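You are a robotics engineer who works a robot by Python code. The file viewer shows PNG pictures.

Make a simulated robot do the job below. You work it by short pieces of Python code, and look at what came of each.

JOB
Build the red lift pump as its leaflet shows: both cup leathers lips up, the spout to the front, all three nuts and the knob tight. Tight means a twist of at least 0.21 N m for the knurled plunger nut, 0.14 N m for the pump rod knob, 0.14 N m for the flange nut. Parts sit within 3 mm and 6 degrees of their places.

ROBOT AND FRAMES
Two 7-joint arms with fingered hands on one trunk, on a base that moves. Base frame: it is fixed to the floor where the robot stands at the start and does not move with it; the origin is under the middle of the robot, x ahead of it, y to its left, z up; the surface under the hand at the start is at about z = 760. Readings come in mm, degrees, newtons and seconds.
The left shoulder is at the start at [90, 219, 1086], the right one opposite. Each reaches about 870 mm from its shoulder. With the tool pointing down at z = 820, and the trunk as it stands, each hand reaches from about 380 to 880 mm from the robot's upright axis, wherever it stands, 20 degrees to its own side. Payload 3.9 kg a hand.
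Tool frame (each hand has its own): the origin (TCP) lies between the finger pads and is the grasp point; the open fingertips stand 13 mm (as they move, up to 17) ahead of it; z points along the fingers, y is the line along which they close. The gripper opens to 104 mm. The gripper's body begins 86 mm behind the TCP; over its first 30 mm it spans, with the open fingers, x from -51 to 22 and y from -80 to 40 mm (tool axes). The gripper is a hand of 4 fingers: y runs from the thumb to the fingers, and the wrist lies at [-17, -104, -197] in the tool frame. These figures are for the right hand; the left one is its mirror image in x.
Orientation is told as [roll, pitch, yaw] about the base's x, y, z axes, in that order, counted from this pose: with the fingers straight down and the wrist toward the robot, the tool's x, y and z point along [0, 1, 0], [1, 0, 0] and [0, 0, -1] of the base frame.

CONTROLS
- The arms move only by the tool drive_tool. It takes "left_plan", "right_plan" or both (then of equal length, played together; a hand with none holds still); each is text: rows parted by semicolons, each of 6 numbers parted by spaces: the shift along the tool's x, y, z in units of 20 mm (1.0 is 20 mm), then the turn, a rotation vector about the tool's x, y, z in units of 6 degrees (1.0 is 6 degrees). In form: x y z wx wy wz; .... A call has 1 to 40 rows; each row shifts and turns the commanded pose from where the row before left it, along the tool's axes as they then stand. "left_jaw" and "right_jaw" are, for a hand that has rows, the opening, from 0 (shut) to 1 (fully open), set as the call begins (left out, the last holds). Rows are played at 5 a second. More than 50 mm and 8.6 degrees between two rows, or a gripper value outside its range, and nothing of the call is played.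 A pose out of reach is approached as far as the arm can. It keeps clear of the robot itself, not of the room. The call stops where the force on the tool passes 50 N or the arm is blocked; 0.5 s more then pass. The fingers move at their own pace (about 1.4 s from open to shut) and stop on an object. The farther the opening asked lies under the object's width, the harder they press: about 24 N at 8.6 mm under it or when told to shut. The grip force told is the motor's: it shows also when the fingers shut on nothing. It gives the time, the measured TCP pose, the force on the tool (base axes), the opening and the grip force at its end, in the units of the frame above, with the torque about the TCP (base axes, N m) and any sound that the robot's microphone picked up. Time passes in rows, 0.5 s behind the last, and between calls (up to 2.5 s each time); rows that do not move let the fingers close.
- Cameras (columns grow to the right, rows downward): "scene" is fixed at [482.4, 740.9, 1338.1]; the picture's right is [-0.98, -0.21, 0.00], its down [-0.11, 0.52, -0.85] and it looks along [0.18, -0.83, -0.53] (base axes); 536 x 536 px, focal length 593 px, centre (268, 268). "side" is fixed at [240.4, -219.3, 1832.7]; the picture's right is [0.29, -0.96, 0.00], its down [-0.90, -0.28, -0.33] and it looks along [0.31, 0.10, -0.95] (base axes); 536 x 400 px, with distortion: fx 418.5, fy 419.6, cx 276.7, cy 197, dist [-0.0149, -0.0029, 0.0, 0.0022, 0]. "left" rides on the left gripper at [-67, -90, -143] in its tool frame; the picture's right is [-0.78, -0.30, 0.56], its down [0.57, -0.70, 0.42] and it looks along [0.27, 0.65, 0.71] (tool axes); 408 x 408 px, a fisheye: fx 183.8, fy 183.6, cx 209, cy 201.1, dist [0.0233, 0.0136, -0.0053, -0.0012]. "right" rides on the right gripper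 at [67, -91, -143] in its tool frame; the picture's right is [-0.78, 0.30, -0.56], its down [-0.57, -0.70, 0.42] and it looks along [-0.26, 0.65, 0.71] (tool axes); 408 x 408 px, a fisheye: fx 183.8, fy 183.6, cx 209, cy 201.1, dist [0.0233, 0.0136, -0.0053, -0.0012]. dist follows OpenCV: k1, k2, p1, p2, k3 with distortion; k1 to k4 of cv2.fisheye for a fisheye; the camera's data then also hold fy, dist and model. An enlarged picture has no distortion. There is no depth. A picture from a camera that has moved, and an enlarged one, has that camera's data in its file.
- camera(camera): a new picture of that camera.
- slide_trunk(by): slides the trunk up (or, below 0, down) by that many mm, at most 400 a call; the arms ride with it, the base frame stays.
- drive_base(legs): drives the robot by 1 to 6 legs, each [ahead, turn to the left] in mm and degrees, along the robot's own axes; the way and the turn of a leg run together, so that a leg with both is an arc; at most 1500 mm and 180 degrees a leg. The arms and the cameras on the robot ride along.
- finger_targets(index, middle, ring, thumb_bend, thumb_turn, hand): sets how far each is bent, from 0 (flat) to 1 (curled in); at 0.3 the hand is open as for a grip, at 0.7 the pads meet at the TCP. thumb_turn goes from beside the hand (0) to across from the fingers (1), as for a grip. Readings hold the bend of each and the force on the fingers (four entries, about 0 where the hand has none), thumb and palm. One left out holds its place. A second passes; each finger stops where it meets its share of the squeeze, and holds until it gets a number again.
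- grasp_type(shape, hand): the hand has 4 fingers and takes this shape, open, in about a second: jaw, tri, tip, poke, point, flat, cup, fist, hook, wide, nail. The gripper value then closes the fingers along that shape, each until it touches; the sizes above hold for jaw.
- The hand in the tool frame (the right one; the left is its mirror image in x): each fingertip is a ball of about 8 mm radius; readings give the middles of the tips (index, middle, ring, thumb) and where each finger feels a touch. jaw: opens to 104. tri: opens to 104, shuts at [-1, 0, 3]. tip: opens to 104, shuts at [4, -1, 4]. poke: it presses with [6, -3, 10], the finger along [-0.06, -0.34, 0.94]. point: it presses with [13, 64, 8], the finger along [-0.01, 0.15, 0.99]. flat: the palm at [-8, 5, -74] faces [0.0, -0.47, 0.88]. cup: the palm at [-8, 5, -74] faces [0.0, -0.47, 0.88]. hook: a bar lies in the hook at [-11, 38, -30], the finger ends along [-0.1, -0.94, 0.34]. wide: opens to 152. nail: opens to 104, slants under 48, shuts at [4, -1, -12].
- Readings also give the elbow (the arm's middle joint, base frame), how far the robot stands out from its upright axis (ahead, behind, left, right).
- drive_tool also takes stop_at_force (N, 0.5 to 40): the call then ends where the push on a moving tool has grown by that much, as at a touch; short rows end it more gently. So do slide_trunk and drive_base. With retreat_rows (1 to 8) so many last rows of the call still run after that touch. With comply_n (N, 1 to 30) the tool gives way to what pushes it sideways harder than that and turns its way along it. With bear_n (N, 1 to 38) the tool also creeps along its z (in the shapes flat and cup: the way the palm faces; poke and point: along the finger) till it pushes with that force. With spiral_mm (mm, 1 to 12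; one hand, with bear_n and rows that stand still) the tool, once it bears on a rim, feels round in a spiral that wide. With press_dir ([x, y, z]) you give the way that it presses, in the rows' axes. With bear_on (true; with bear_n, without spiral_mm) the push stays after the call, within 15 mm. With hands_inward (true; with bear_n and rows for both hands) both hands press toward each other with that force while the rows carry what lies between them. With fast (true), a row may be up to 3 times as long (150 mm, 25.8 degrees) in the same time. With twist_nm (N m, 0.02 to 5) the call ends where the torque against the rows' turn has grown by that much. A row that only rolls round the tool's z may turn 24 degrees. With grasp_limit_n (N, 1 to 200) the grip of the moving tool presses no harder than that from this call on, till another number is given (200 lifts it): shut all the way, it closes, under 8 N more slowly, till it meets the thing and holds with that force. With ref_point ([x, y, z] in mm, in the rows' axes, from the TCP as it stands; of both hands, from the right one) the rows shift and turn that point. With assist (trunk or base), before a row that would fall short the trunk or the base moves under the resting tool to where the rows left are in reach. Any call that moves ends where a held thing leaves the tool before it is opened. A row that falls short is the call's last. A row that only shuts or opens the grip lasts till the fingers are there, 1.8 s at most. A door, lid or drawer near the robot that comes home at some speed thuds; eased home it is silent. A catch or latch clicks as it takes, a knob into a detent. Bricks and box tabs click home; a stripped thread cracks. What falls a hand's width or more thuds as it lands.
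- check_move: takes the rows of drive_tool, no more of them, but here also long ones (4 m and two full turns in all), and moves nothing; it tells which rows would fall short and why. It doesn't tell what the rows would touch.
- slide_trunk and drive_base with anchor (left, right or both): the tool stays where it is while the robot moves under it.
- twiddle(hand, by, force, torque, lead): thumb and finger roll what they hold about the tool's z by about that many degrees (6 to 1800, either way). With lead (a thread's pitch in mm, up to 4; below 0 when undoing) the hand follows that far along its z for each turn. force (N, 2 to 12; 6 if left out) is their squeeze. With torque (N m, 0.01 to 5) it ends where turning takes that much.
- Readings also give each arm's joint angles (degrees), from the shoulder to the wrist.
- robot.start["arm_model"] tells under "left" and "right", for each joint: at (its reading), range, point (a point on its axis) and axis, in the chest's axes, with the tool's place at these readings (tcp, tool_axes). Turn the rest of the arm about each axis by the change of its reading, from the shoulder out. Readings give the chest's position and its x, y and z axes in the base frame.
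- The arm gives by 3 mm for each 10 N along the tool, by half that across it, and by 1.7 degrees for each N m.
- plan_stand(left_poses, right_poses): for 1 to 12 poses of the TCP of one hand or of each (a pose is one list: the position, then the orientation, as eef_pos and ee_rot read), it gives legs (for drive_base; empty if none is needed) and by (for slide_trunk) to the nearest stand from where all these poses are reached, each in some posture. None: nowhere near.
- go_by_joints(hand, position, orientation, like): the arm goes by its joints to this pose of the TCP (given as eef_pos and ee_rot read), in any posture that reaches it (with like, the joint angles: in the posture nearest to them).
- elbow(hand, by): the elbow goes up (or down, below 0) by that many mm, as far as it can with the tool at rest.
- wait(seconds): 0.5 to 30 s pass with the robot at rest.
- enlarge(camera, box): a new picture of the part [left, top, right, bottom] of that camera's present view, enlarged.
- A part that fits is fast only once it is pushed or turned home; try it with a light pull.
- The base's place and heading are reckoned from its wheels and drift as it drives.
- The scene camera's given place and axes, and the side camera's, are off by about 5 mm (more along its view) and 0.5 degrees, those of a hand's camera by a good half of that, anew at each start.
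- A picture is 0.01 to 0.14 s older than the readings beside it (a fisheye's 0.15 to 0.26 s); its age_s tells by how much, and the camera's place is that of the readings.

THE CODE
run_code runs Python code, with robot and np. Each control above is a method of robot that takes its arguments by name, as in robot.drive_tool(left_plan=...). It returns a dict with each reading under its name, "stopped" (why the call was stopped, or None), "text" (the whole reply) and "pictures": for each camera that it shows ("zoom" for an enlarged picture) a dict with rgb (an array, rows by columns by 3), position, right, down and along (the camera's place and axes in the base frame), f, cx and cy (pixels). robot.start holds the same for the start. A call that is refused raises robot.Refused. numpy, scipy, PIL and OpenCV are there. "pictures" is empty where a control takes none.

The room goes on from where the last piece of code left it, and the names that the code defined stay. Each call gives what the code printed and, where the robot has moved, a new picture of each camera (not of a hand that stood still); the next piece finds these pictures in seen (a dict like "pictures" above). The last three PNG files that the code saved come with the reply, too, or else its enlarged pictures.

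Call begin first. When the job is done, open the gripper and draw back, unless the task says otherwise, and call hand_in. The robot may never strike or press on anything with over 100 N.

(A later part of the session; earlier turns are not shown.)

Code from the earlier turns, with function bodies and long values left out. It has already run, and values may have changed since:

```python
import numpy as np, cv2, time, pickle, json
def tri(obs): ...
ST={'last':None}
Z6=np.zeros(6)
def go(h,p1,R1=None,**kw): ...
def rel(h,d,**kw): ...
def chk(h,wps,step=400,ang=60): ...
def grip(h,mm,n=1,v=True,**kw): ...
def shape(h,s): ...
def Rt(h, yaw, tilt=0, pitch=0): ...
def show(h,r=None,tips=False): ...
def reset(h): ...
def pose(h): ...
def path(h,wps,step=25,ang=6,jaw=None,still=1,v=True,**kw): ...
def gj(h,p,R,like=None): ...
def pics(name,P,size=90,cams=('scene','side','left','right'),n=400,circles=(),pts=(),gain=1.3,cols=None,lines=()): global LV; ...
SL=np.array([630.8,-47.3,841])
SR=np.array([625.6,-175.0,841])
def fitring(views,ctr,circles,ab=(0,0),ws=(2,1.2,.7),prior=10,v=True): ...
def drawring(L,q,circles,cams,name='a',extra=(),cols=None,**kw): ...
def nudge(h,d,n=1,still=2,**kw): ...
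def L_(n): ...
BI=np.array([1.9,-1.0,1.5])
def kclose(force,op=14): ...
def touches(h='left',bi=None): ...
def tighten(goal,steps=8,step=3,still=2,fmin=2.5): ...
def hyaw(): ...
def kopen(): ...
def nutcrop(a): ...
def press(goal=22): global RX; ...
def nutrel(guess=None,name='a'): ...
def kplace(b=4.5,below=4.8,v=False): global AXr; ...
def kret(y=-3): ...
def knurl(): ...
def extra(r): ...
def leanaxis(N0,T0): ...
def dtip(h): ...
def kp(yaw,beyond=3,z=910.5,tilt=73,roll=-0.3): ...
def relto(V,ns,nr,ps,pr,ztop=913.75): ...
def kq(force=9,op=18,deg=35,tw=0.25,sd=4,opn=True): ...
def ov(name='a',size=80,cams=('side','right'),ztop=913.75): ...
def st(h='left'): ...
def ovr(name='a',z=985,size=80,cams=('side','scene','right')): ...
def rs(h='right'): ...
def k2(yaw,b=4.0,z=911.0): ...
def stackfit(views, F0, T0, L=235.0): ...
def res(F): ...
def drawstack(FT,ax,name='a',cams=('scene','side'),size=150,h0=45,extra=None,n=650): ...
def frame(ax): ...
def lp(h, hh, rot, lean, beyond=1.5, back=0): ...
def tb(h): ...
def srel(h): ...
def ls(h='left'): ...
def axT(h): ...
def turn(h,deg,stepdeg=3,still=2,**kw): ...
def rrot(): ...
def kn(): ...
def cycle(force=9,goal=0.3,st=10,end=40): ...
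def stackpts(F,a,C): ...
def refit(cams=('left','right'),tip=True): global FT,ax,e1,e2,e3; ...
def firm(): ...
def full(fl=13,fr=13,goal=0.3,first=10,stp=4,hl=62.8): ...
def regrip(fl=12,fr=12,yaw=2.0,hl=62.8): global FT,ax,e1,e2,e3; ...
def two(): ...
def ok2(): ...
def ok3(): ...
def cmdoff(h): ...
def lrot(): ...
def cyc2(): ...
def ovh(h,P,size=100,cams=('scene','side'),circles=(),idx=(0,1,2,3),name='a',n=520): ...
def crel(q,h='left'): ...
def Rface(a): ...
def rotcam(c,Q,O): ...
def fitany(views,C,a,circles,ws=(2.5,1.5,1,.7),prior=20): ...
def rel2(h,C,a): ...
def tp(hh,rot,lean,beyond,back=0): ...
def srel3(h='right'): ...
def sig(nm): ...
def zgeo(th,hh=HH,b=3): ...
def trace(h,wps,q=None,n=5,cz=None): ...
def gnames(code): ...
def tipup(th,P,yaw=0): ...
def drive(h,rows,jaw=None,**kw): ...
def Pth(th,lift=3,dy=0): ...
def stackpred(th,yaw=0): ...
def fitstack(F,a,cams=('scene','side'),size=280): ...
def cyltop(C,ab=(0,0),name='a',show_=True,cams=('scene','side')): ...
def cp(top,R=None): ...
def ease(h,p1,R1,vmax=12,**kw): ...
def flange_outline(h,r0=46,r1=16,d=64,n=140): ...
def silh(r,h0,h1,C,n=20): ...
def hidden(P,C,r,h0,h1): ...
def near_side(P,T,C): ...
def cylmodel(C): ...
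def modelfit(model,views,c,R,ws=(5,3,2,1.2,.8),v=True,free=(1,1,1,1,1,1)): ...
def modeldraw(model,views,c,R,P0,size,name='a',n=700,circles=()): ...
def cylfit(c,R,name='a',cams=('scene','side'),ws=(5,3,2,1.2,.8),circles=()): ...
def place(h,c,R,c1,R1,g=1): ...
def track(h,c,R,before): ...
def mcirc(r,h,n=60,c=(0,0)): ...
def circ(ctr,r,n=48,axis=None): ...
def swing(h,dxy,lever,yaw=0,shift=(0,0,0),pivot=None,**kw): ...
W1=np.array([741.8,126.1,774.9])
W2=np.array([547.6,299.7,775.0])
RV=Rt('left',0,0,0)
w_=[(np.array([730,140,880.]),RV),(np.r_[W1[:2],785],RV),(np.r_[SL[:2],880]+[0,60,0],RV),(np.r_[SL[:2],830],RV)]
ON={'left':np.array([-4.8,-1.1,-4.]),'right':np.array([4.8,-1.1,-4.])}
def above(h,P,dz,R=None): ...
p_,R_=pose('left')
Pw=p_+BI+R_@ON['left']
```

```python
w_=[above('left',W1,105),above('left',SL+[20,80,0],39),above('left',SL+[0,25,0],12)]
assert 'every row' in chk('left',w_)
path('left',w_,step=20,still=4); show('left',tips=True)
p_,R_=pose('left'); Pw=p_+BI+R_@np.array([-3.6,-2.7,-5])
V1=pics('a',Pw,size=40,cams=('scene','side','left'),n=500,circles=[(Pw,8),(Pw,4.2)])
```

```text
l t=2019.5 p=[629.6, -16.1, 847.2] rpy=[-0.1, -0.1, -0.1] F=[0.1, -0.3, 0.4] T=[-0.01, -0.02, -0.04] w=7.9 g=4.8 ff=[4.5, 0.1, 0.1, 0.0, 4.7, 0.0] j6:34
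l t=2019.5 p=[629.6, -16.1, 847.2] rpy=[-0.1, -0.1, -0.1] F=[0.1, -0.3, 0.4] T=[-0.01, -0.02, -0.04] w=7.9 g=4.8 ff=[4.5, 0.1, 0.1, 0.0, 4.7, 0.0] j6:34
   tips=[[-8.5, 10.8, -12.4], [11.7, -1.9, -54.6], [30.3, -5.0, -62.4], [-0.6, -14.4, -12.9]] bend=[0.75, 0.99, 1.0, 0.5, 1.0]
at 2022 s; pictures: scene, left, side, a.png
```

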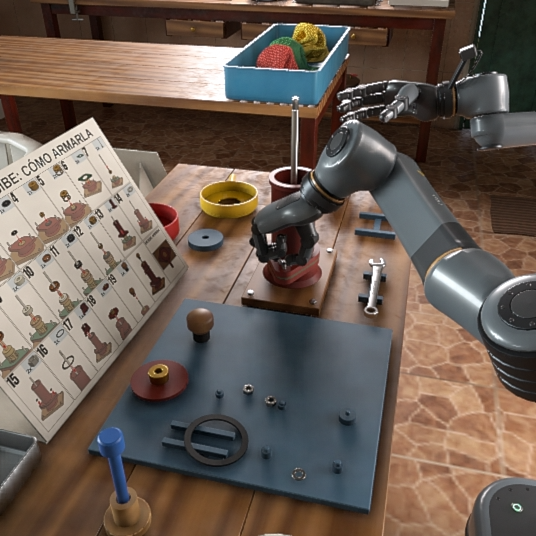

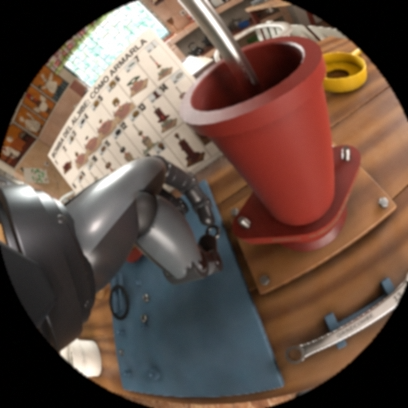

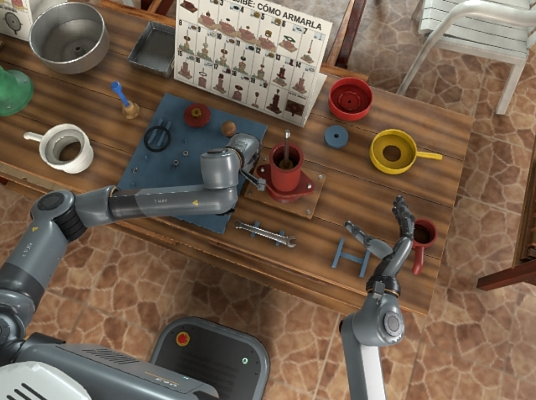

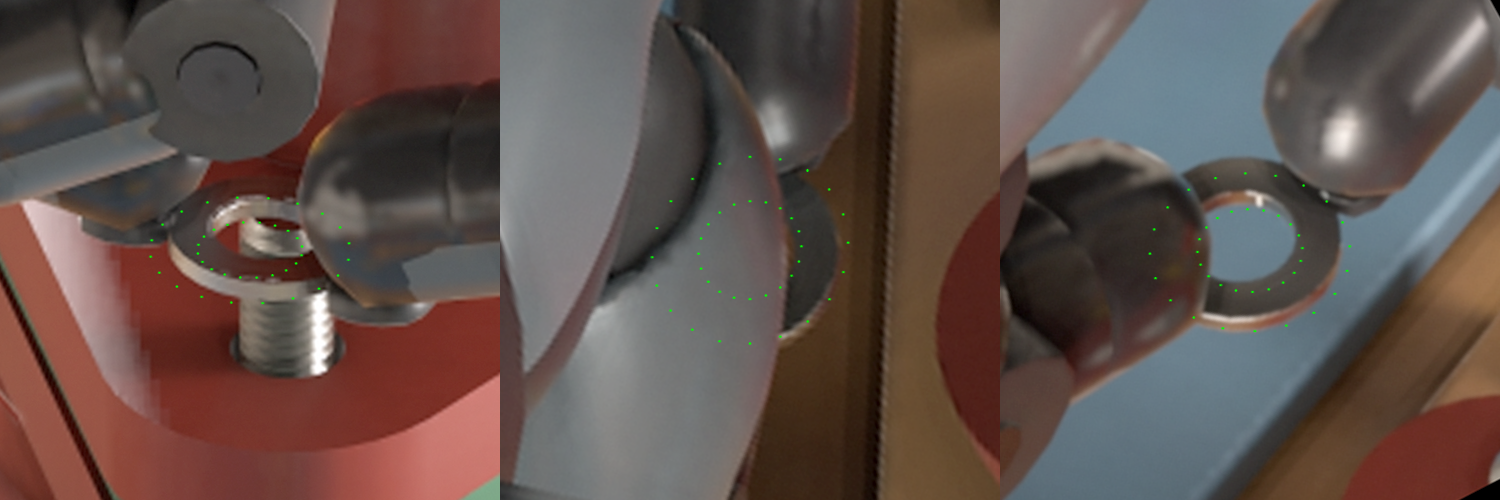

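```python
Pw1,er=tri([(V1['vscene'],(265,228)),(V1['vleft'],(248,236))]); print(Pw1,er,Pw)
qw=fitring([V1['scene'],V1['left'],V1['side']],Pw1,[(8,0),(4.2,0)],ws=(1,.7,.5))
drawring(V1,qw,[(8,0),(4.2,0)],('scene','side','left'))
V2=pics('b',SL,size=30,cams=('scene','side','left'),n=400,circles=[(SL,3.3)],pts=[SL])
```

```text
[628.09 -21.01 856.19] [0.37, 0.37] [628.98 -20.88 853.84]
ring [627.85 -20.5  856.39  -0.25  -1.09] n 105 med 0.18
at 2026 s; pictures: a.png, b.png
```

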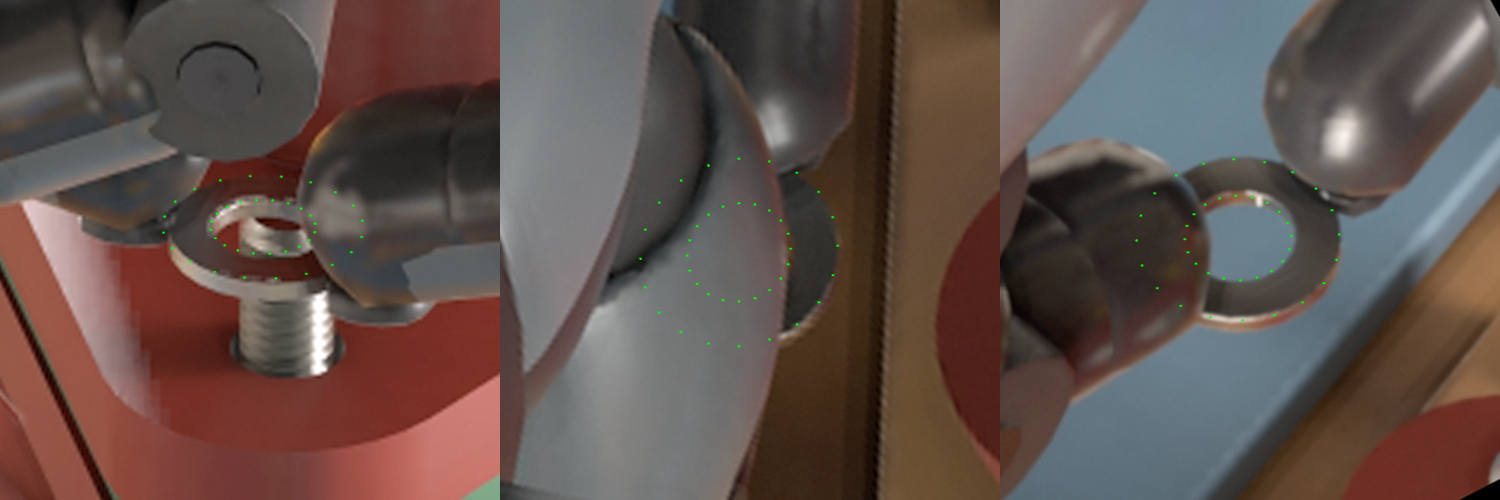

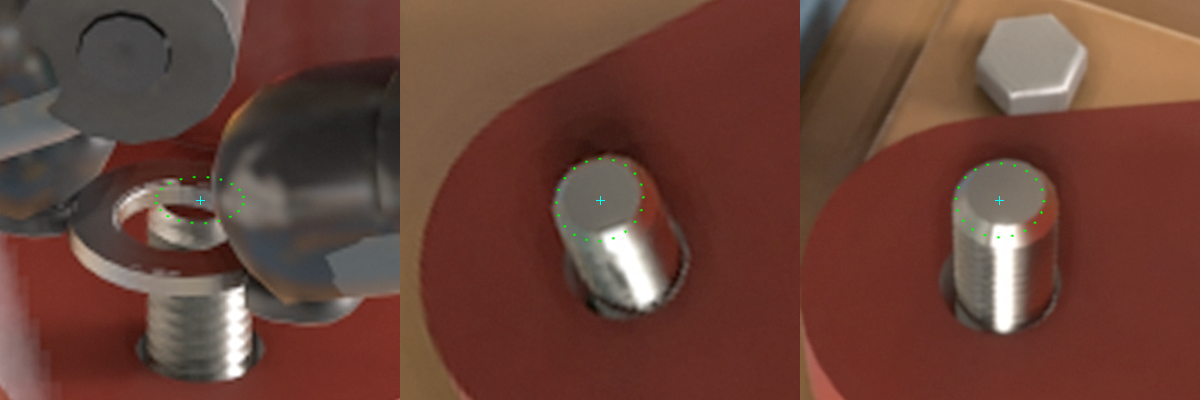

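```python
St,er=tri([(V2['vside'],(203,194)),(V2['vleft'],(205,192)),(V2['vscene'],(199,197))]); print(St,er)
bf=pose('left'); tgt=np.r_[St[:2],845.5]
pn=bf[0]+tgt-qw[:3]
path('left',[(pn+[0,0,5],bf[1]),(pn,bf[1])],step=5,still=4,stop_at_force=2)
Pw=track('left',qw[:3],np.eye(3),bf)[0]; print(Pw)
def washfit(Pw,S,cams=('scene','side','left'),ab=(0,0)):
    V=pics('a',Pw,size=36,cams=cams,n=500)
    q=fitring([V[c] for c in cams],Pw,[(8,0),(4.2,0)],ab=ab,ws=(1,.7,.5),prior=3)
    drawring(V,q,[(8,0),(4.2,0)],cams,extra=[(S,3.2)]); print('off',(q[:3]-S).round(2)); return q,V
qw,V1=washfit(Pw,St)
```

```text
[631.14 -47.52 841.28] [0.06, 0.25, 0.27]
l t=2030.5 p=[632.8, -42.1, 836.7] rpy=[-0.1, 0.0, 0.0] F=[0.7, 0.9, 0.9] T=[0.01, -0.02, 0.0] w=7.6 g=4.9 ff=[4.0, 0.0, 0.0, 0.0, 4.1, 0.0] j6:35
[631.04 -47.05 845.6 ]
ring [631.5  -47.16 845.1    0.36   0.39] n 90 med 0.2
off [0.37 0.36 3.82]
at 2033 s; pictures: scene, left, side, a.png
```

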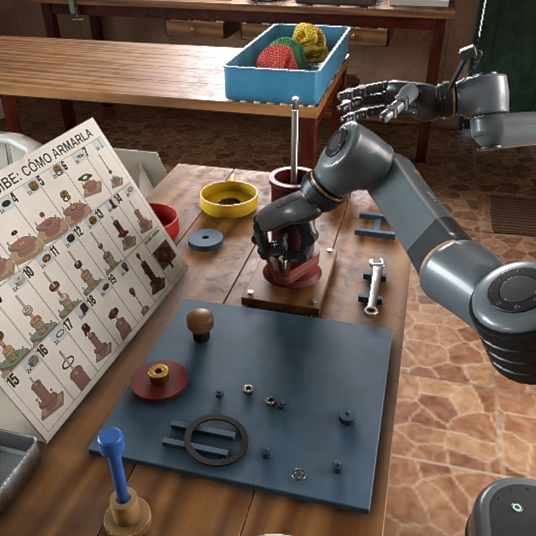

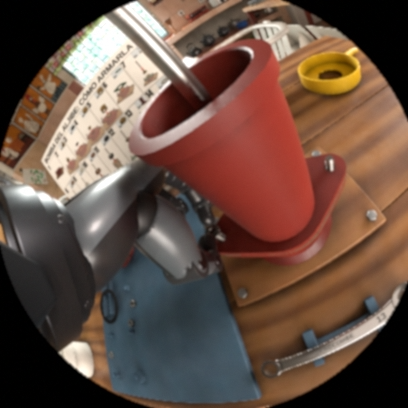

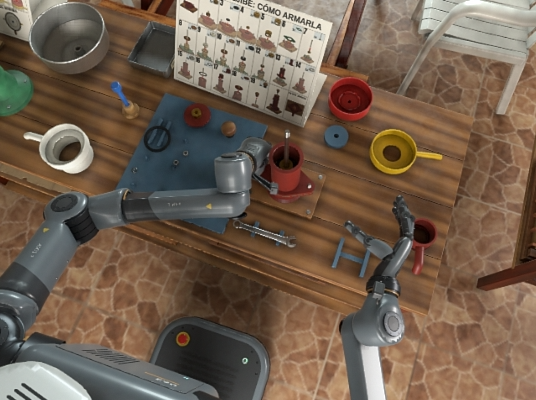

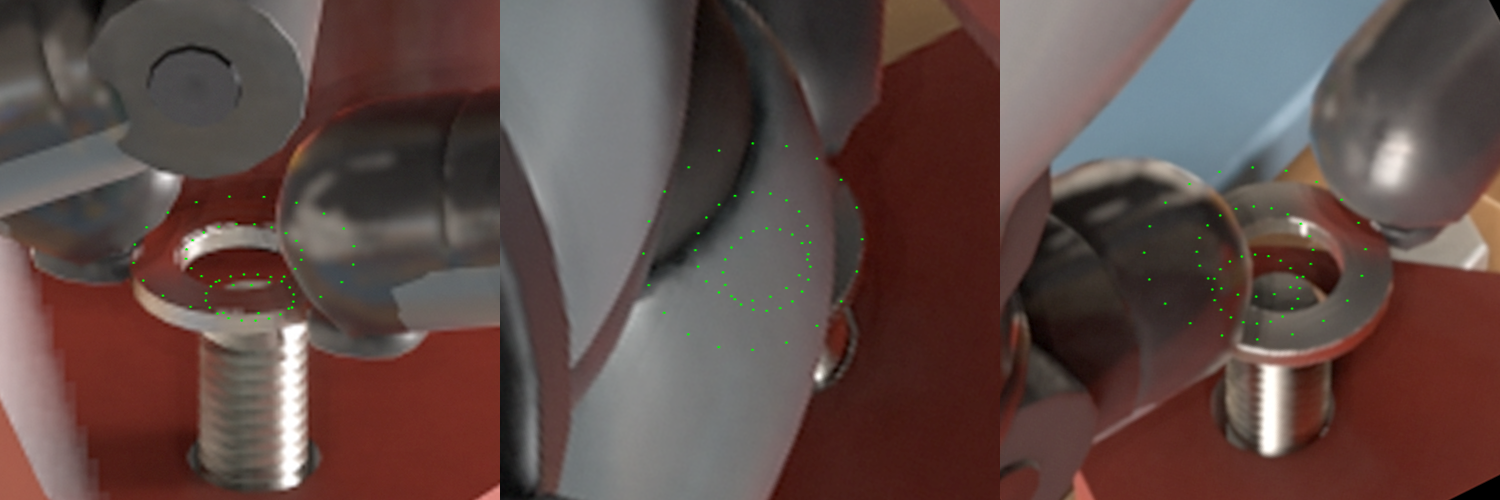

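```python
nudge('left',(-.6,-.1,-.5),still=2)
r=nudge('left',(0,0,-7),n=7,still=2,stop_at_force=1.5); show('left',tips=True)
V1=pics('a',St,size=36,cams=('scene','side','left'),n=500)
```

```text
l t=2038.0 p=[632.8, -42.0, 828.3] rpy=[-0.1, 0.0, 0.0] F=[-0.3, -0.1, 0.4] T=[-0.04, -0.01, 0.02] w=7.8 g=4.8 ff=[4.3, 0.0, 0.0, 0.0, 4.3, 0.1] j6:36
   tips=[[-8.0, 8.5, -11.9], [11.7, -1.9, -54.6], [30.3, -5.0, -62.4], [-1.1, -16.1, -13.5]] bend=[0.75, 0.99, 1.0, 0.5, 1.0]
at 2041 s; pictures: scene, left, side, a.png
```

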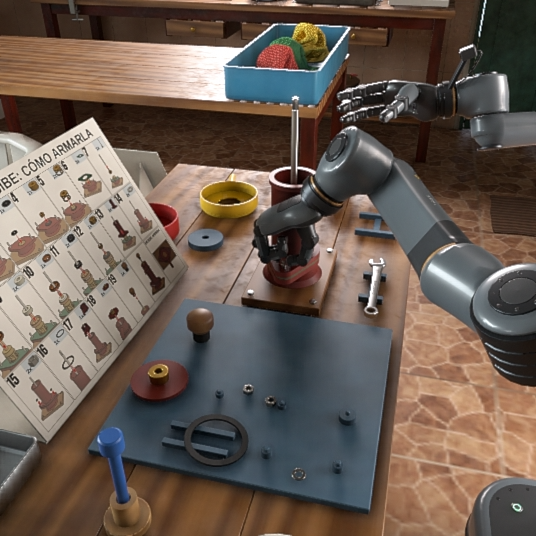

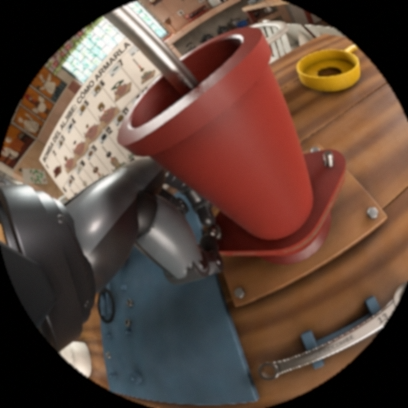

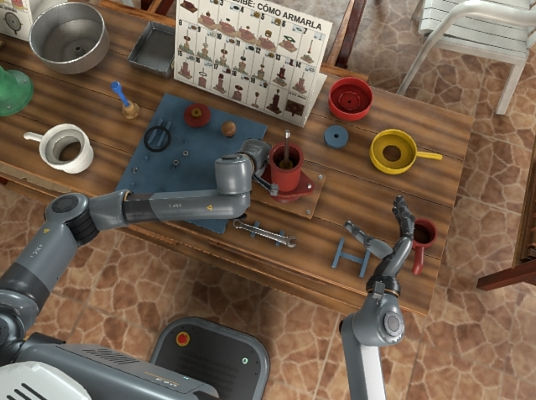

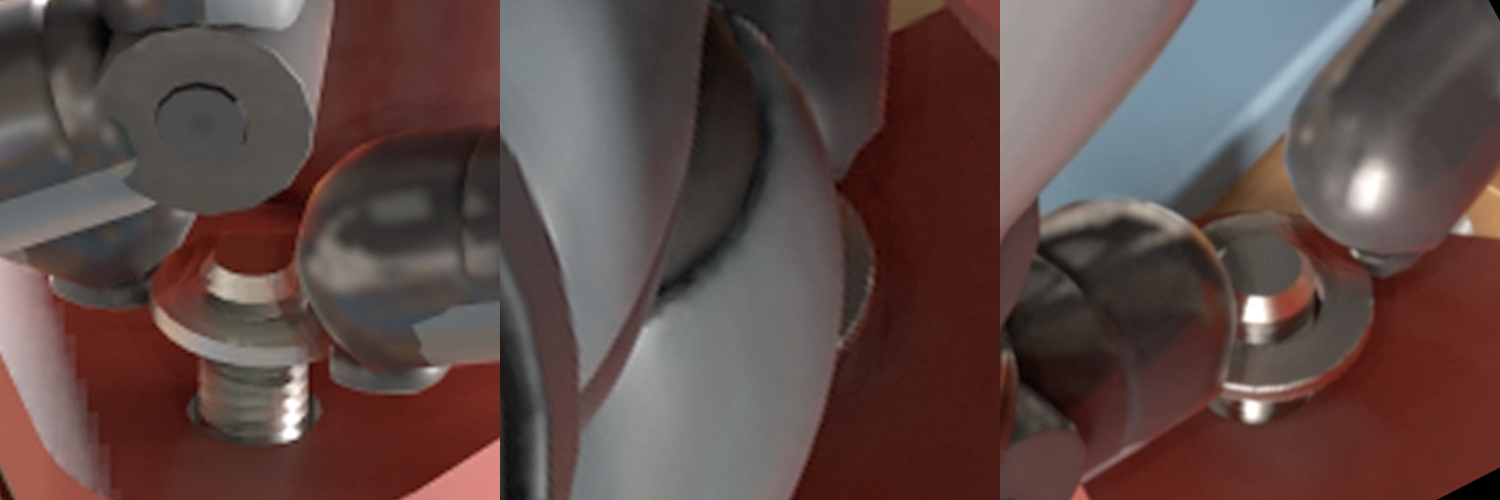

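```python
r=nudge('left',(0,0,-5),n=4,still=1,stop_at_force=1.5); show('left')
grip('left',24,n=4); reset('left')
p_,R_=pose('left')
path('left',[(p_+[0,1,22],R_),(p_+[0,50,40],R_),(p_+[0,130,50],R_)],step=12)
V1=pics('a',St-[0,0,8],size=40,cams=('scene','side','left'),n=500)
```

```text
l t=2043.9 p=[634.0, -42.7, 825.0] rpy=[-0.1, -0.1, -0.1] F=[-0.4, -0.5, -0.3] T=[0.0, 0.01, -0.03] w=7.3 g=4.8 ff=[4.5, 0.1, 0.0, 0.1, 4.5, 0.1] j6:37
l t=2045.9 p=[633.9, -42.6, 824.9] rpy=[-0.1, -0.1, 0.0] F=[0.1, 0.4, 0.6] T=[-0.02, -0.05, -0.03] w=23.9 g=0.1 ff=[0.0, 0.1, 0.0, 0.1, 0.0, 0.0] j6:37
   tips=[[-8.9, 18.9, -12.5], [11.4, -2.8, -46.1], [29.8, -6.3, -54.0], [-0.6, -20.8, -13.5]] bend=[0.72, 0.93, 0.95, 0.5, 1.0]
l t=2049.5 p=[634.2, 86.9, 871.9] rpy=[-0.1, -0.1, -0.1] F=[0.0, -0.5, 0.6] T=[-0.01, 0.0, 0.0] w=23.9 g=0.1 ff=[0.0, 0.0, 0.0, 0.0, 0.0, 0.1] j6:36
at 2052 s; pictures: scene, left, side, a.png
```

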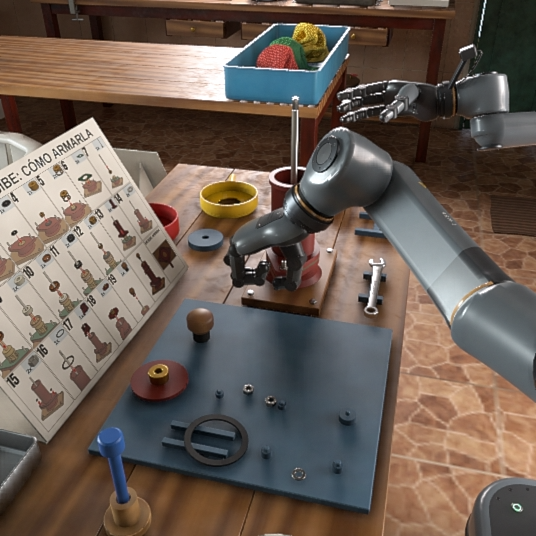

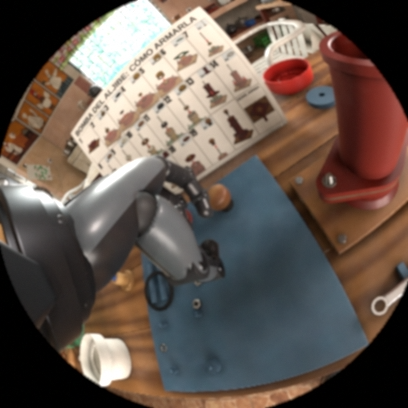

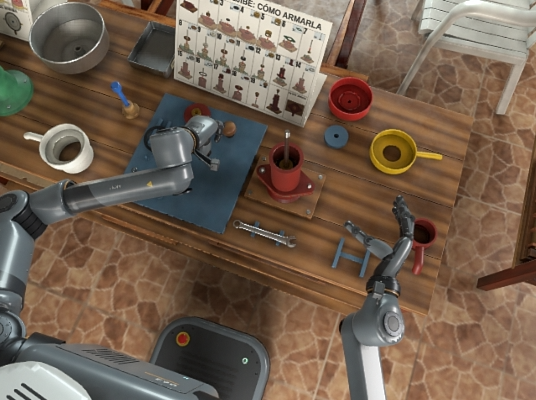

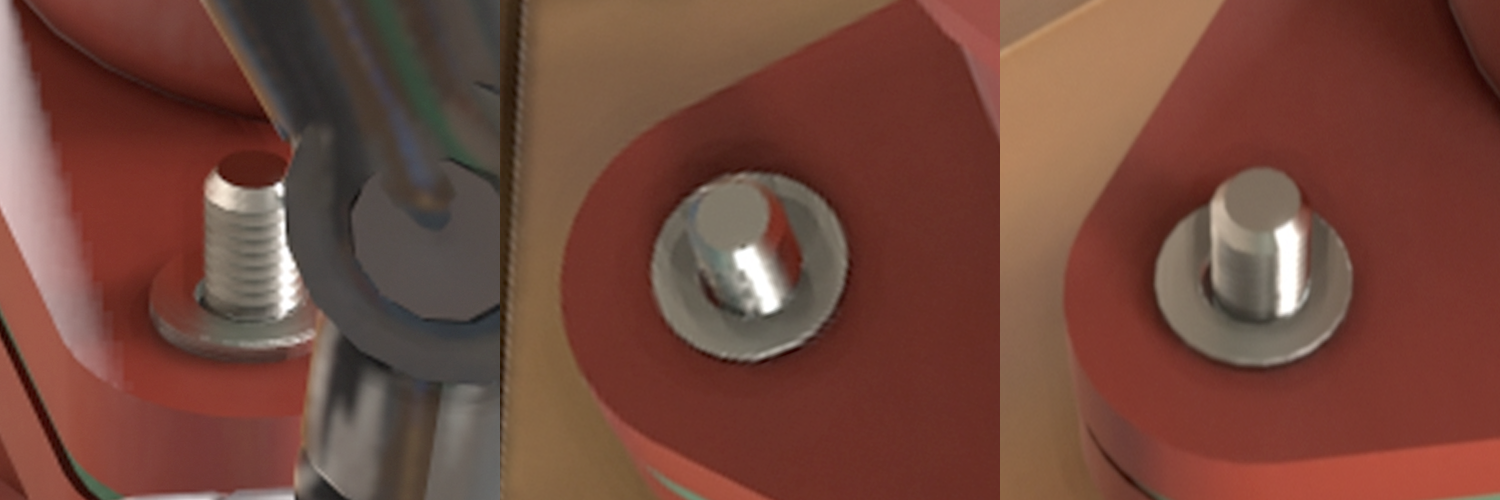

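```python
wl=[(np.array([600,300,950.]),Rt('left',10,0,0)),(np.array([480,480,980.]),Rt('left',40,0,0)),(np.array([380,600,980.]),Rt('left',55,0,0))]
print(chk('left',wl)); trace('left',wl)
RVr=Rt('right',0,0,0)
wr=[(np.array([520,-300,980.]),Rt('right',-10,30,0)),(np.array([500,-110,900.]),RVr),(np.array([540,200,880.]),Rt('right',15,0,0)),above('right',W2,0,Rt('right',20,0,0)),(np.array([540,200,880.]),Rt('right',15,0,0)),(np.array([500,-110,880.]),RVr),(np.array([560,-250,880.]),RVr),above('right',SR,0)]
reset('right'); print(chk('right',wr)); trace('right',wr)
```

```text
every row is in reach
left fingertips at the last pose, as now bent (base frame): [[398.0, 610.0, 992.0], [369.0, 604.0, 1026.0], [351.0, 611.0, 1034.0], [367.0, 583.0, 993.0]]
[600. 300. 950.] [array([ 54.,  87., -57., 120.,  58., -64.,  66.]), np.float64(0.0), np.float64(24.0), array([ 198.,  487., 1157.])]
[480. 480. 980.] [array([ 42., 125., -56., 131.,  68., -53.,  83.]), np.float64(0.0), np.float64(13.0), array([  54.,  474., 1273.])]
[380. 600. 980.] [array([ 62., 139., -85., 129.,  68., -50.,  78.]), np.float64(0.0), np.float64(8.0), array([ -24.,  450., 1275.])]
right hand would fall short: row 4, 5, 6, 7 (row 4: the arm would meet the other arm; short by 160.0 mm and 7.0 degrees; another posture of the arm reaches the last pose; with assist the robot looks for a place from which the rows are in reach)
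right fingertips at the last pose, as now bent (base frame): [[684.0, -167.0, 833.0], [684.0, -190.0, 831.0], [684.0, -214.0, 835.0], [565.0, -179.0, 835.0]]
[ 520. -300.  980.] [array([-10.,  80.,  14., 130.,  75., -54.,  58.]), np.float64(0.0), np.float64(14.0), array([  71., -511., 1081.])]
[ 500. -110.  900.] [array([ 49.,  65., -60., 137.,  36., -84.,  81.]), np.float64(0.0), np.float64(7.0), array([ 256., -447., 1069.])]
[540. 200. 880.] [array([ 85.,  15., -85.,  90.,  46., -73.,  87.]), np.float64(0.0), np.float64(38.0), array([ 376., -186., 1111.])]
[548. 297. 770.] [array([ 78., -14., -90.,  49.,  43., -56.,  77.]), np.float64(0.0), np.float64(9.0), array([ 317.,  -68., 1046.])]
[540. 200. 880.] [array([ 84.,  15., -84.,  90.,  45., -74.,  86.]), np.float64(0.0), np.float64(38.0), array([ 376., -187., 1106.])]
[ 500. -110.  880.] [array([ 58.,  69., -73., 136.,  35., -77.,  88.]), np.float64(0.0), np.float64(8.0), array([ 262., -450., 1102.])]
[ 560. -250.  880.] [array([ 40.,  82., -54., 126.,  45., -60.,  66.]), np.float64(0.0), np.float64(18.0), array([ 189., -492., 1113.])]
[ 625. -179.  836.] [array([ 49.,  61., -62., 109.,  38., -64.,  67.]), np.float64(0.0), np.float64(35.0), array([ 265., -435., 1056.])]
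at 2055 s; pictures: scene, side
```

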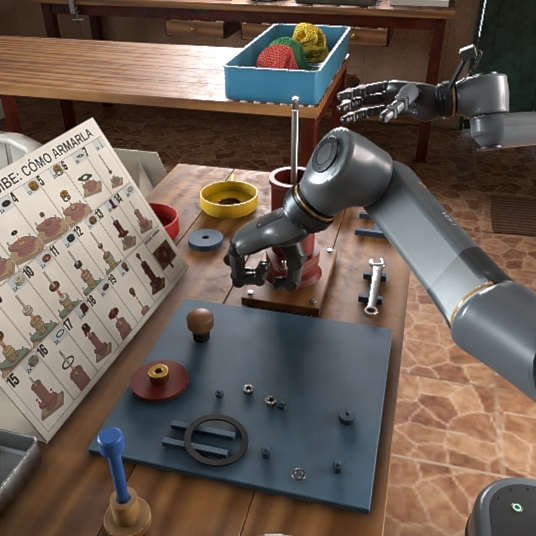

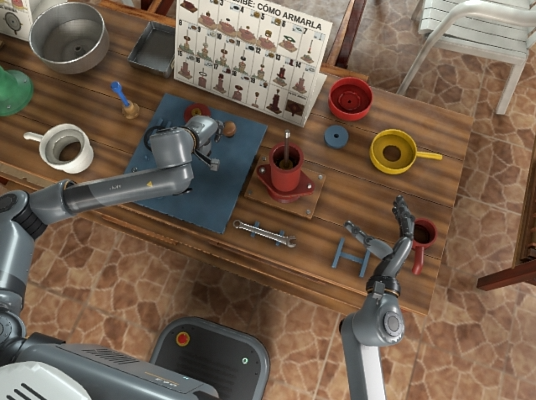

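```python
wl=[(np.array([610,300,950.]),Rt('left',10,0,0)),(np.array([520,520,980.]),Rt('left',35,0,0)),(np.array([330,740,950.]),Rt('left',60,0,0))]
assert 'every row' in chk('left',wl); path('left',wl,step=30); print(ST['last']['left_joint angles'],ST['last']['left_elbow'])
shape('right','nail'); grip('right',26,n=1,grasp_limit_n=5)
RW=Rt('right',20,0,0)
wr=[(np.array([540,-300,980.]),Rt('right',-10,30,0)),(np.array([515,-110,900.]),RVr),(np.array([540,200,880.]),Rt('right',15,0,0)),above('right',W2,60,RW),above('right',W2,0,RW)]
t_=chk('right',wr); print(t_); assert 'every row' in t_
path('right',wr[:-1],step=25)
go('right',*above('right',W2,12,RW),step=10,stop_at_force=3,still=3)
ovh('right',W2+[0,0,10],size=80,cams=('scene','side','right'),circles=[(W2,8)],idx=(0,3))
```

```text
l t=2063.5 p=[330.8, 740.6, 950.3] rpy=[0.0, 0.0, 60.0] F=[0.4, -0.1, 0.0] T=[0.01, 0.01, 0.0] w=23.9 g=0.1 ff=[0.0, 0.0, 0.0, 0.0, 0.0, 0.0] j2:9
[17.0, 138.1, -67.7, 106.4, 90.8, -20.3, 66.1] [48.1, 436.8, 1323.3]
r t=2066.8 p=[539.2, -328.5, 1000.4] rpy=[80.4, 2.8, -47.5] F=[-0.8, -0.3, 0.6] T=[0.0, -0.01, 0.05] w=27.0 g=0.1 ff=[0.1, 0.0, 0.1, 0.0, 0.0, 0.1] j4:15
   tips=[[8.9, 19.6, -11.5], [-11.3, -2.5, -46.2], [-30.1, -7.2, -54.1], [0.1, -22.7, -12.7]] bend=[0.71, 0.93, 0.95, 0.5, 1.0]
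every row is in reach
right fingertips at the last pose, as now bent (base frame): [[564.0, 312.0, 781.0], [549.0, 285.0, 815.0], [552.0, 266.0, 823.0], [528.0, 289.0, 783.0]]
r t=2075.9 p=[547.6, 295.1, 830.4] rpy=[-0.3, 0.0, 19.9] F=[0.2, 0.5, 0.3] T=[0.02, 0.02, -0.01] w=26.9 g=0.1 ff=[0.0, 0.1, 0.1, 0.0, 0.0, 0.0] j2:15
r t=2078.6 p=[547.2, 295.3, 780.5] rpy=[-0.2, 0.0, 19.9] F=[-0.3, -0.1, 0.2] T=[-0.01, -0.03, -0.01] w=26.9 g=0.1 ff=[0.1, 0.0, 0.0, 0.1, 0.1, 0.1] j2:12
at 2079 s; pictures: scene, right, left, side, a.png
```

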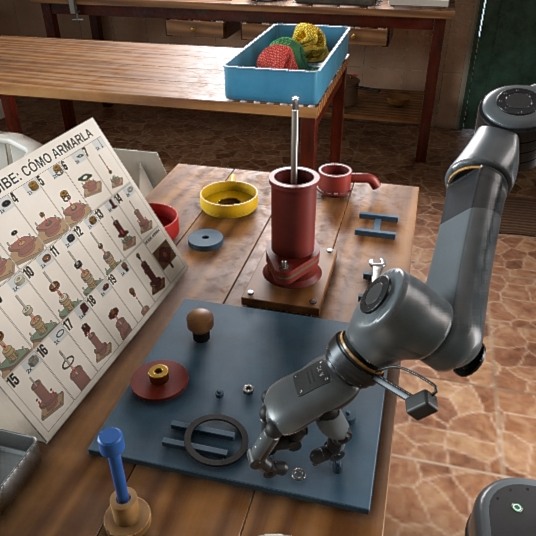

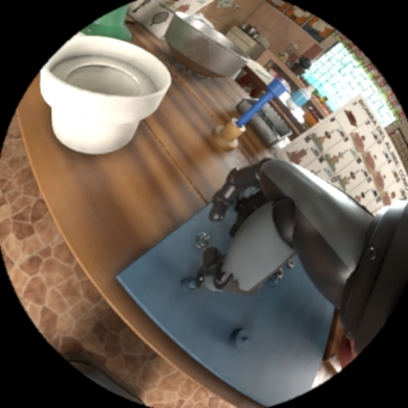

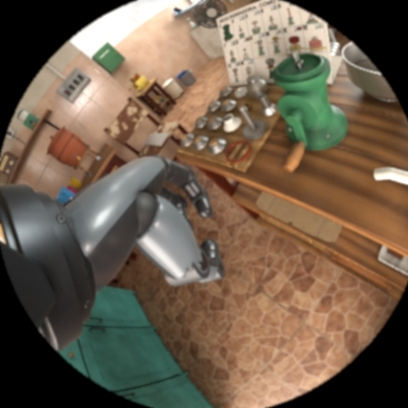

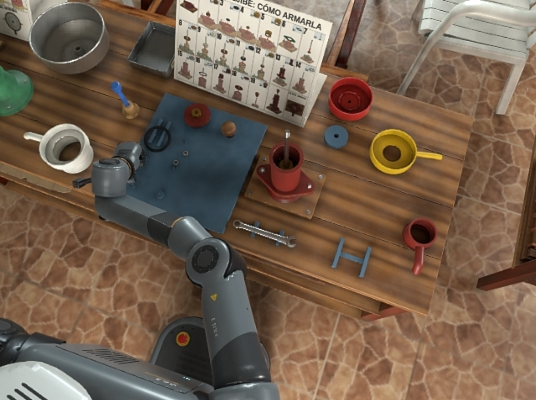

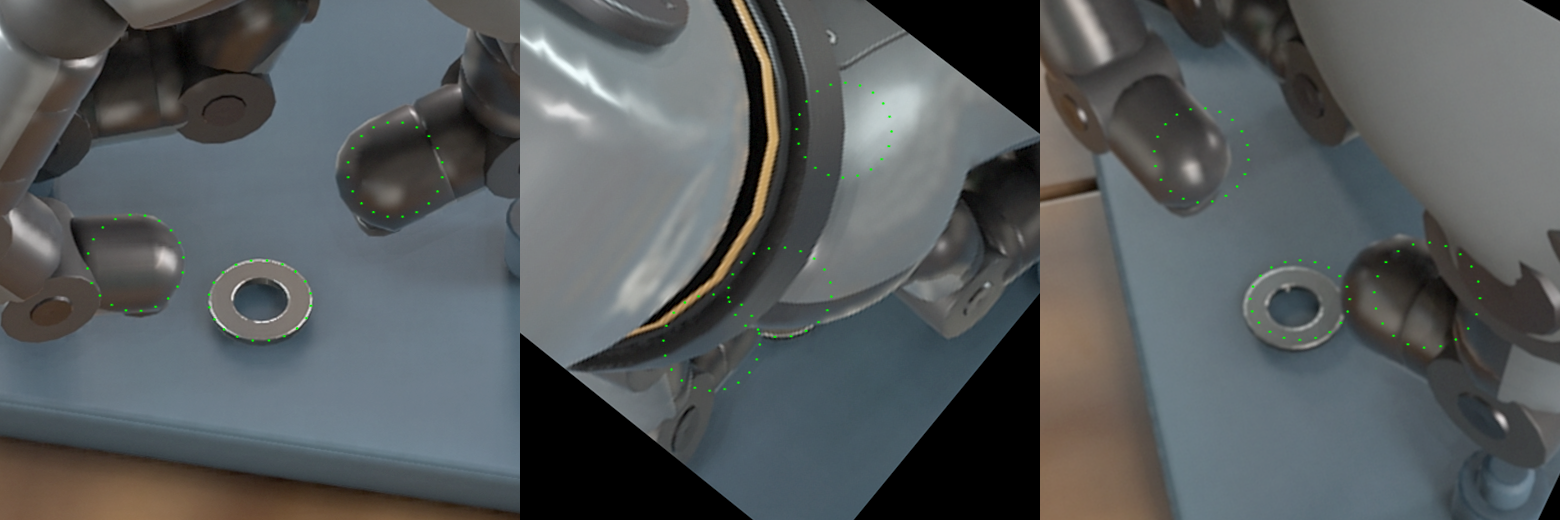

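```python
RW=Rt('right',-2,0,0)
wr=[above('right',W2,25,RW),above('right',W2,8,RW),above('right',W2,-4,RW)]
t_=chk('right',wr); print(t_); assert 'every row' in t_
path('right',wr[:2],step=8,still=3,stop_at_force=3)
p_,R_=pose('right'); print(p_-wr[1][0])
nudge('right',np.r_[(wr[1][0]-p_)[:2],-3],n=2,still=0,stop_at_force=2)
r=drive('right',[Z6]*10,bear_n=3); show('right',tips=True)
ovh('right',W2+[0,0,5],size=90,cams=('scene','right'),circles=[(W2,8)],idx=(0,3))
```

```text
right hand would fall short: row 1, 2, 3 (row 1: the arm would meet the robot's body; short by 10.0 mm and 15.0 degrees; no clear posture reaches the last pose from here; it does with the base 100.0 mm ahead and 0.0 to the left and the trunk moved by -150.0; it does with the tool turned by [30.0, -1.0, 0.0] degrees about the base axes; with assist the robot looks for a place from which the rows are in reach)
right fingertips at the last pose, as now bent (base frame): [[567.0, 305.0, 777.0], [544.0, 286.0, 811.0], [539.0, 267.0, 819.0], [525.0, 298.0, 779.0]]
Traceback (most recent call last):
  File "code362", line 3, in <module>
    t_=chk('right',wr); print(t_); assert 'every row' in t_
                                          ^^^^^^^^^^^^^^^^^
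AssertionError
at 2079 s; pictures: scene, side
```

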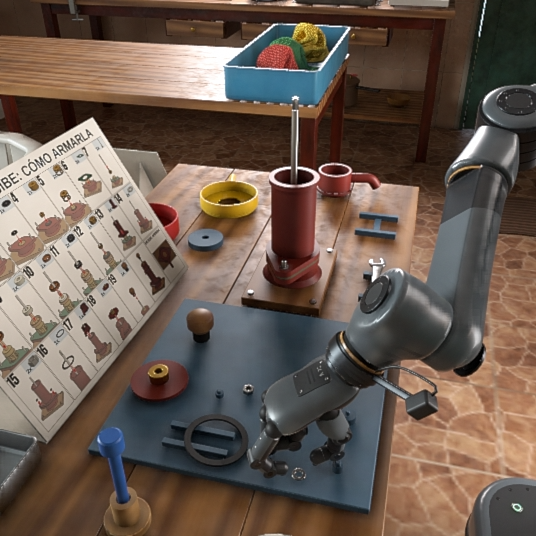

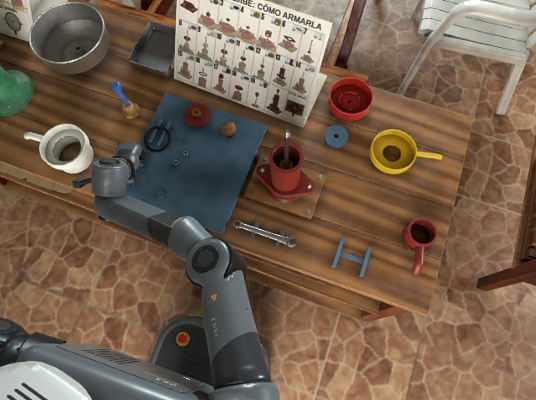

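```python
RW=Rt('right',48,0,0)
wr=[above('right',W2,28),]*0+[above('right',W2,28,Rt('right',20,0,0)),above('right',W2,28,RW),above('right',W2,8,RW),above('right',W2,-4,RW)]
t_=chk('right',wr); print(t_); assert 'every row' in t_
path('right',wr[:3],step=8,still=3,stop_at_force=3)
p_,R_=pose('right'); print(p_-wr[2][0])
nudge('right',np.r_[(wr[2][0]-p_)[:2],-3],n=2,still=0,stop_at_force=2)
r=drive('right',[Z6]*10,bear_n=3); show('right',tips=True)
ovh('right',W2+[0,0,5],size=90,cams=('scene','right'),circles=[(W2,8)],idx=(0,3))
```

```text
every row is in reach
right fingertips at the last pose, as now bent (base frame): [[557.0, 320.0, 778.0], [557.0, 290.0, 810.0], [568.0, 274.0, 819.0], [536.0, 283.0, 779.0]]
r t=2081.8 p=[549.3, 298.6, 778.7] rpy=[0.3, -0.2, 48.1] F=[-0.3, -0.2, -0.2] T=[0.0, -0.01, -0.04] w=26.9 g=0.0 ff=[0.0, 0.1, 0.1, 0.1, 0.0, 0.0] j2:17
[-0.3   0.12  0.51]
r t=2085.2 p=[550.4, 300.7, 766.0] rpy=[0.3, -0.3, 48.1] F=[0.0, -0.4, 5.5] T=[0.0, 0.04, 0.0] w=26.4 g=0.1 ff=[2.6, 0.0, 0.0, 0.0, 2.6, 0.1] j2:16
   tips=[[8.9, 19.6, -11.5], [-11.0, -3.4, -44.9], [-30.1, -7.2, -54.1], [0.1, -22.7, -12.7]] bend=[0.71, 0.93, 0.95, 0.5, 1.0]
at 2085 s; pictures: scene, right, side, a.png
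```

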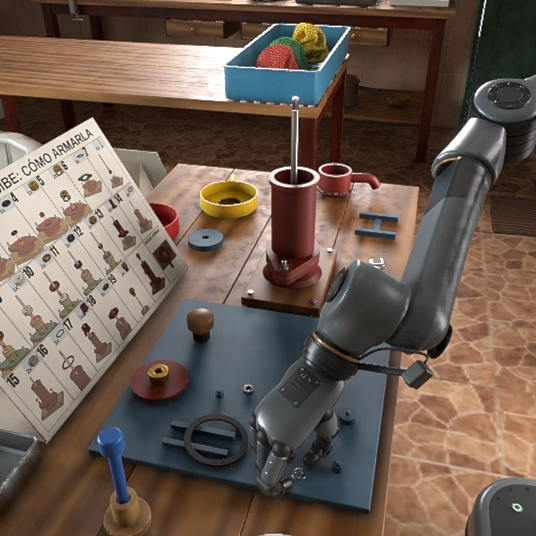

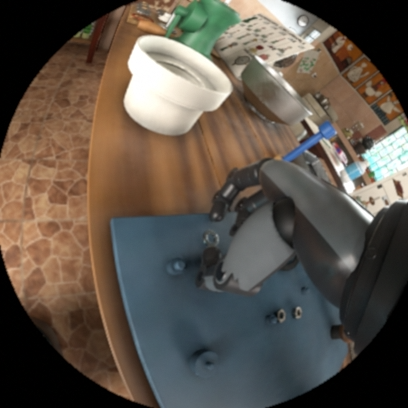

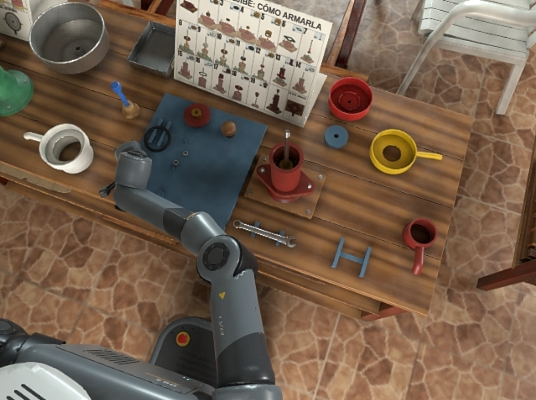

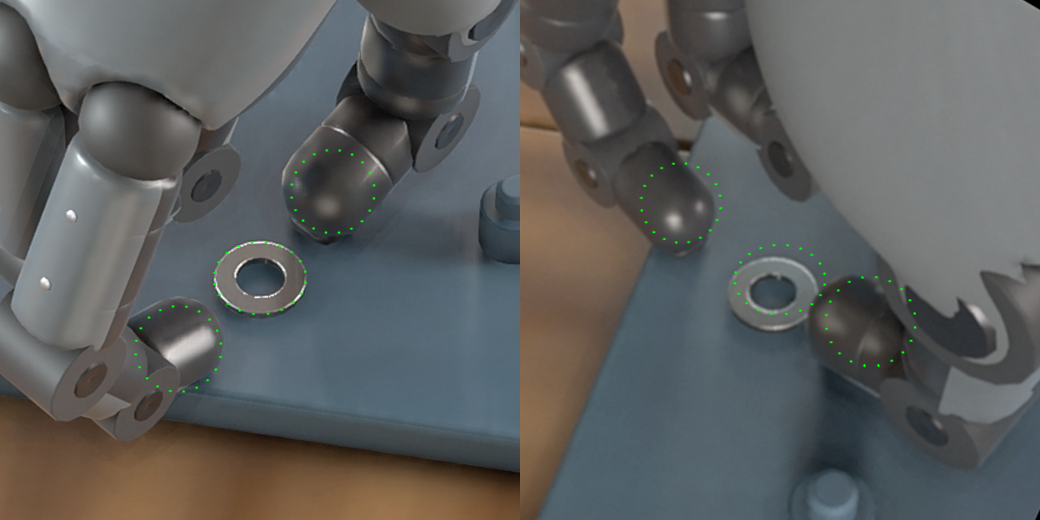

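```python
r=drive('right',[Z6]*10,jaw=0,bear_n=3,grasp_limit_n=5); show('right',tips=True); print(ST['last'].get('right_touch'))
reset('right'); nudge('right',(0,0,24),n=3,still=3); show('right',tips=True)
assert ST['last']['right_gripper_width']>4 and ST['last']['right_finger forces'][4]>2
wr=[above('right',W2,90,RW),(np.array([540,200,880.]),Rt('right',15,0,0)),(np.array([560,30,880.]),RVr)]
path('right',wr,step=20,still=4)
p_,R_=pose('right'); Pw=p_+BI+R_@np.array([3.6,-3.4,-7.5])
V1=pics('a',Pw,size=40,cams=('scene','side','right'),n=500,circles=[(Pw,8),(Pw,4.2)])
```

```text
r t=2087.7 p=[550.3, 300.5, 766.4] rpy=[0.3, -0.2, 48.1] F=[0.3, -0.6, 2.5] T=[0.01, 0.03, -0.04] w=8.5 g=5.1 ff=[5.2, 0.1, 0.0, 0.1, 7.1, 0.0] j2:16
   tips=[[8.0, 8.9, -12.1], [-11.1, -2.4, -55.2], [-29.6, -6.0, -61.9], [0.2, -15.5, -12.4]] bend=[0.75, 0.99, 1.0, 0.5, 1.0]
[[2.7, 4.7, -4.8], None, None, [3.1, -10.9, -4.4]]
r t=2089.2 p=[550.3, 299.5, 788.9] rpy=[0.3, -0.2, 48.1] F=[0.1, 0.5, 0.6] T=[0.0, 0.01, -0.01] w=8.1 g=5.5 ff=[4.4, 0.1, 0.0, 0.1, 4.5, 0.0] j2:18
   tips=[[8.0, 8.9, -12.1], [-11.1, -2.4, -55.2], [-30.5, -4.9, -62.8], [0.2, -15.5, -12.4]] bend=[0.75, 0.99, 1.0, 0.5, 1.0]
r t=2093.9 p=[561.3, 29.1, 880.0] rpy=[-0.1, 0.3, 0.2] F=[-0.3, 0.4, 0.6] T=[0.01, -0.02, 0.03] w=8.1 g=4.8 ff=[4.2, 0.0, 0.0, 0.0, 4.3, 0.0] j4:31
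at 2094 s; pictures: scene, right, side, a.png
```

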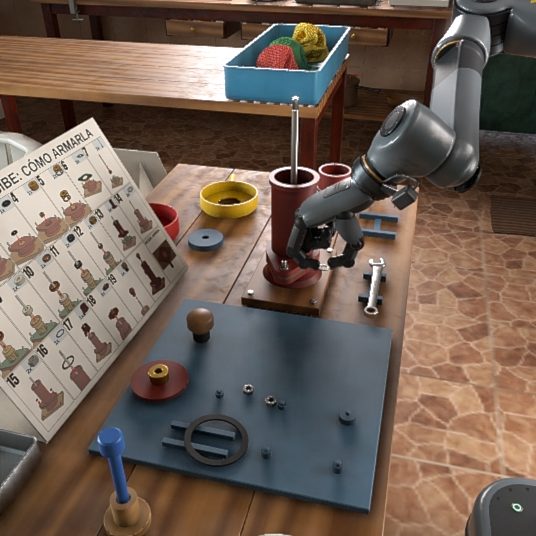

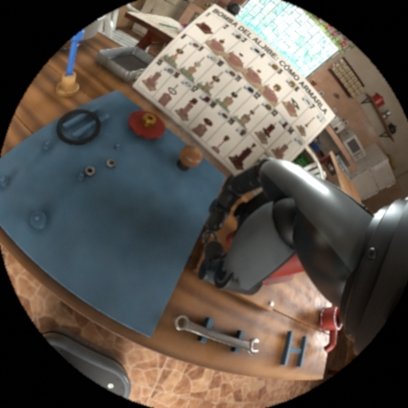

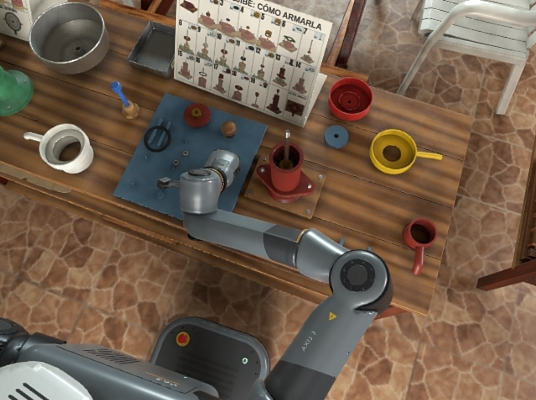

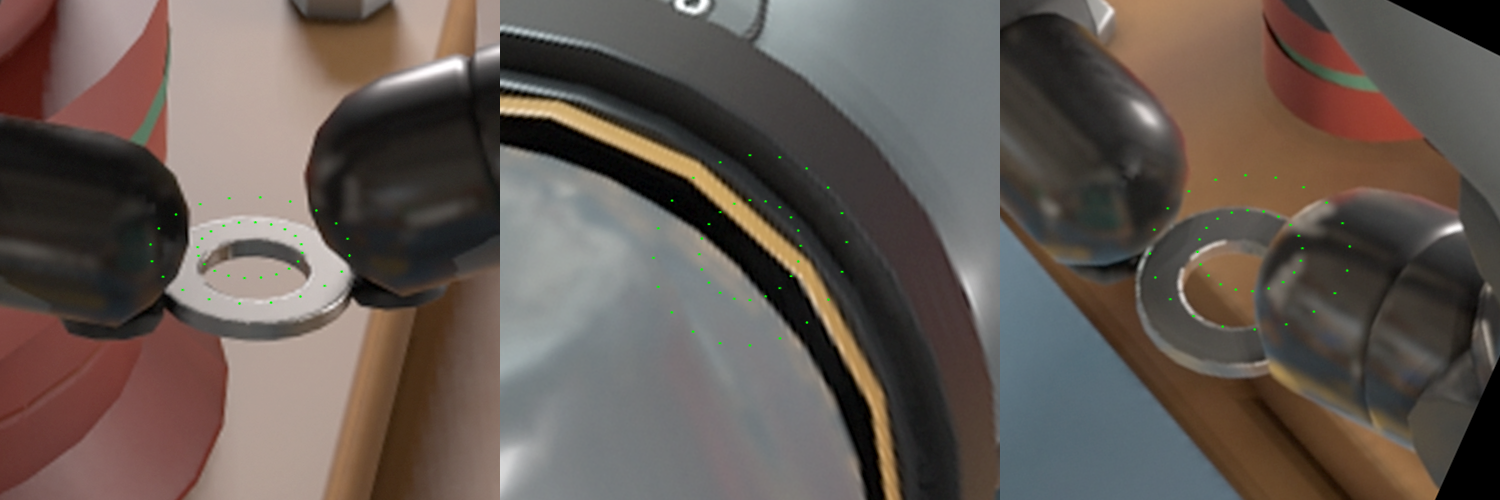

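```python
Pw1,er=tri([(V1['vscene'],(254,269)),(V1['vright'],(235,285))]); print(Pw1,er,Pw)
offw=R_.T@(Pw1-p_); print(offw)
V2=pics('b',SR,size=30,cams=('side','right'),n=400,circles=[(SR,3.3)],pts=[SR])
StR=np.array([625.9,-175.2,841.3])
def wp_(P,R=RVr): return np.array(P,float)-R@offw,R
wr=[(np.array([515,-10,885.]),RVr),(np.array([508,-110,885.]),RVr),(np.array([530,-230,885.]),RVr),wp_(StR+[-10,-50,35]),wp_(StR+[0,-20,12])]
t_=chk('right',wr+[wp_(StR)]); print(t_); assert 'every row' in t_
path('right',wr,step=20,still=4)
V3=pics('a',StR+[0,-10,5],size=60,cams=('side','right'),n=600,circles=[(StR,3.3),(pose('right')[0]+pose('right')[1]@offw,8)])
```

```text
[558.24  34.58 888.33] [0.58, 0.58] [559.22  32.11 889.01]
[ 5.07 -2.48 -8.32]
every row is in reach
right fingertips at the last pose, as now bent (base frame): [[638.0, -173.0, 845.0], [625.0, -191.0, 888.0], [623.0, -210.0, 896.0], [613.0, -180.0, 846.0]]
r t=2099.6 p=[630.3, -200.5, 843.7] rpy=[-0.1, 0.2, -0.3] F=[0.3, -0.1, -0.4] T=[-0.02, 0.0, 0.04] w=8.0 g=4.7 ff=[4.2, 0.0, 0.0, 0.0, 4.2, 0.0] j4:33
at 2100 s; pictures: scene, right, side, b.png, a.png
```

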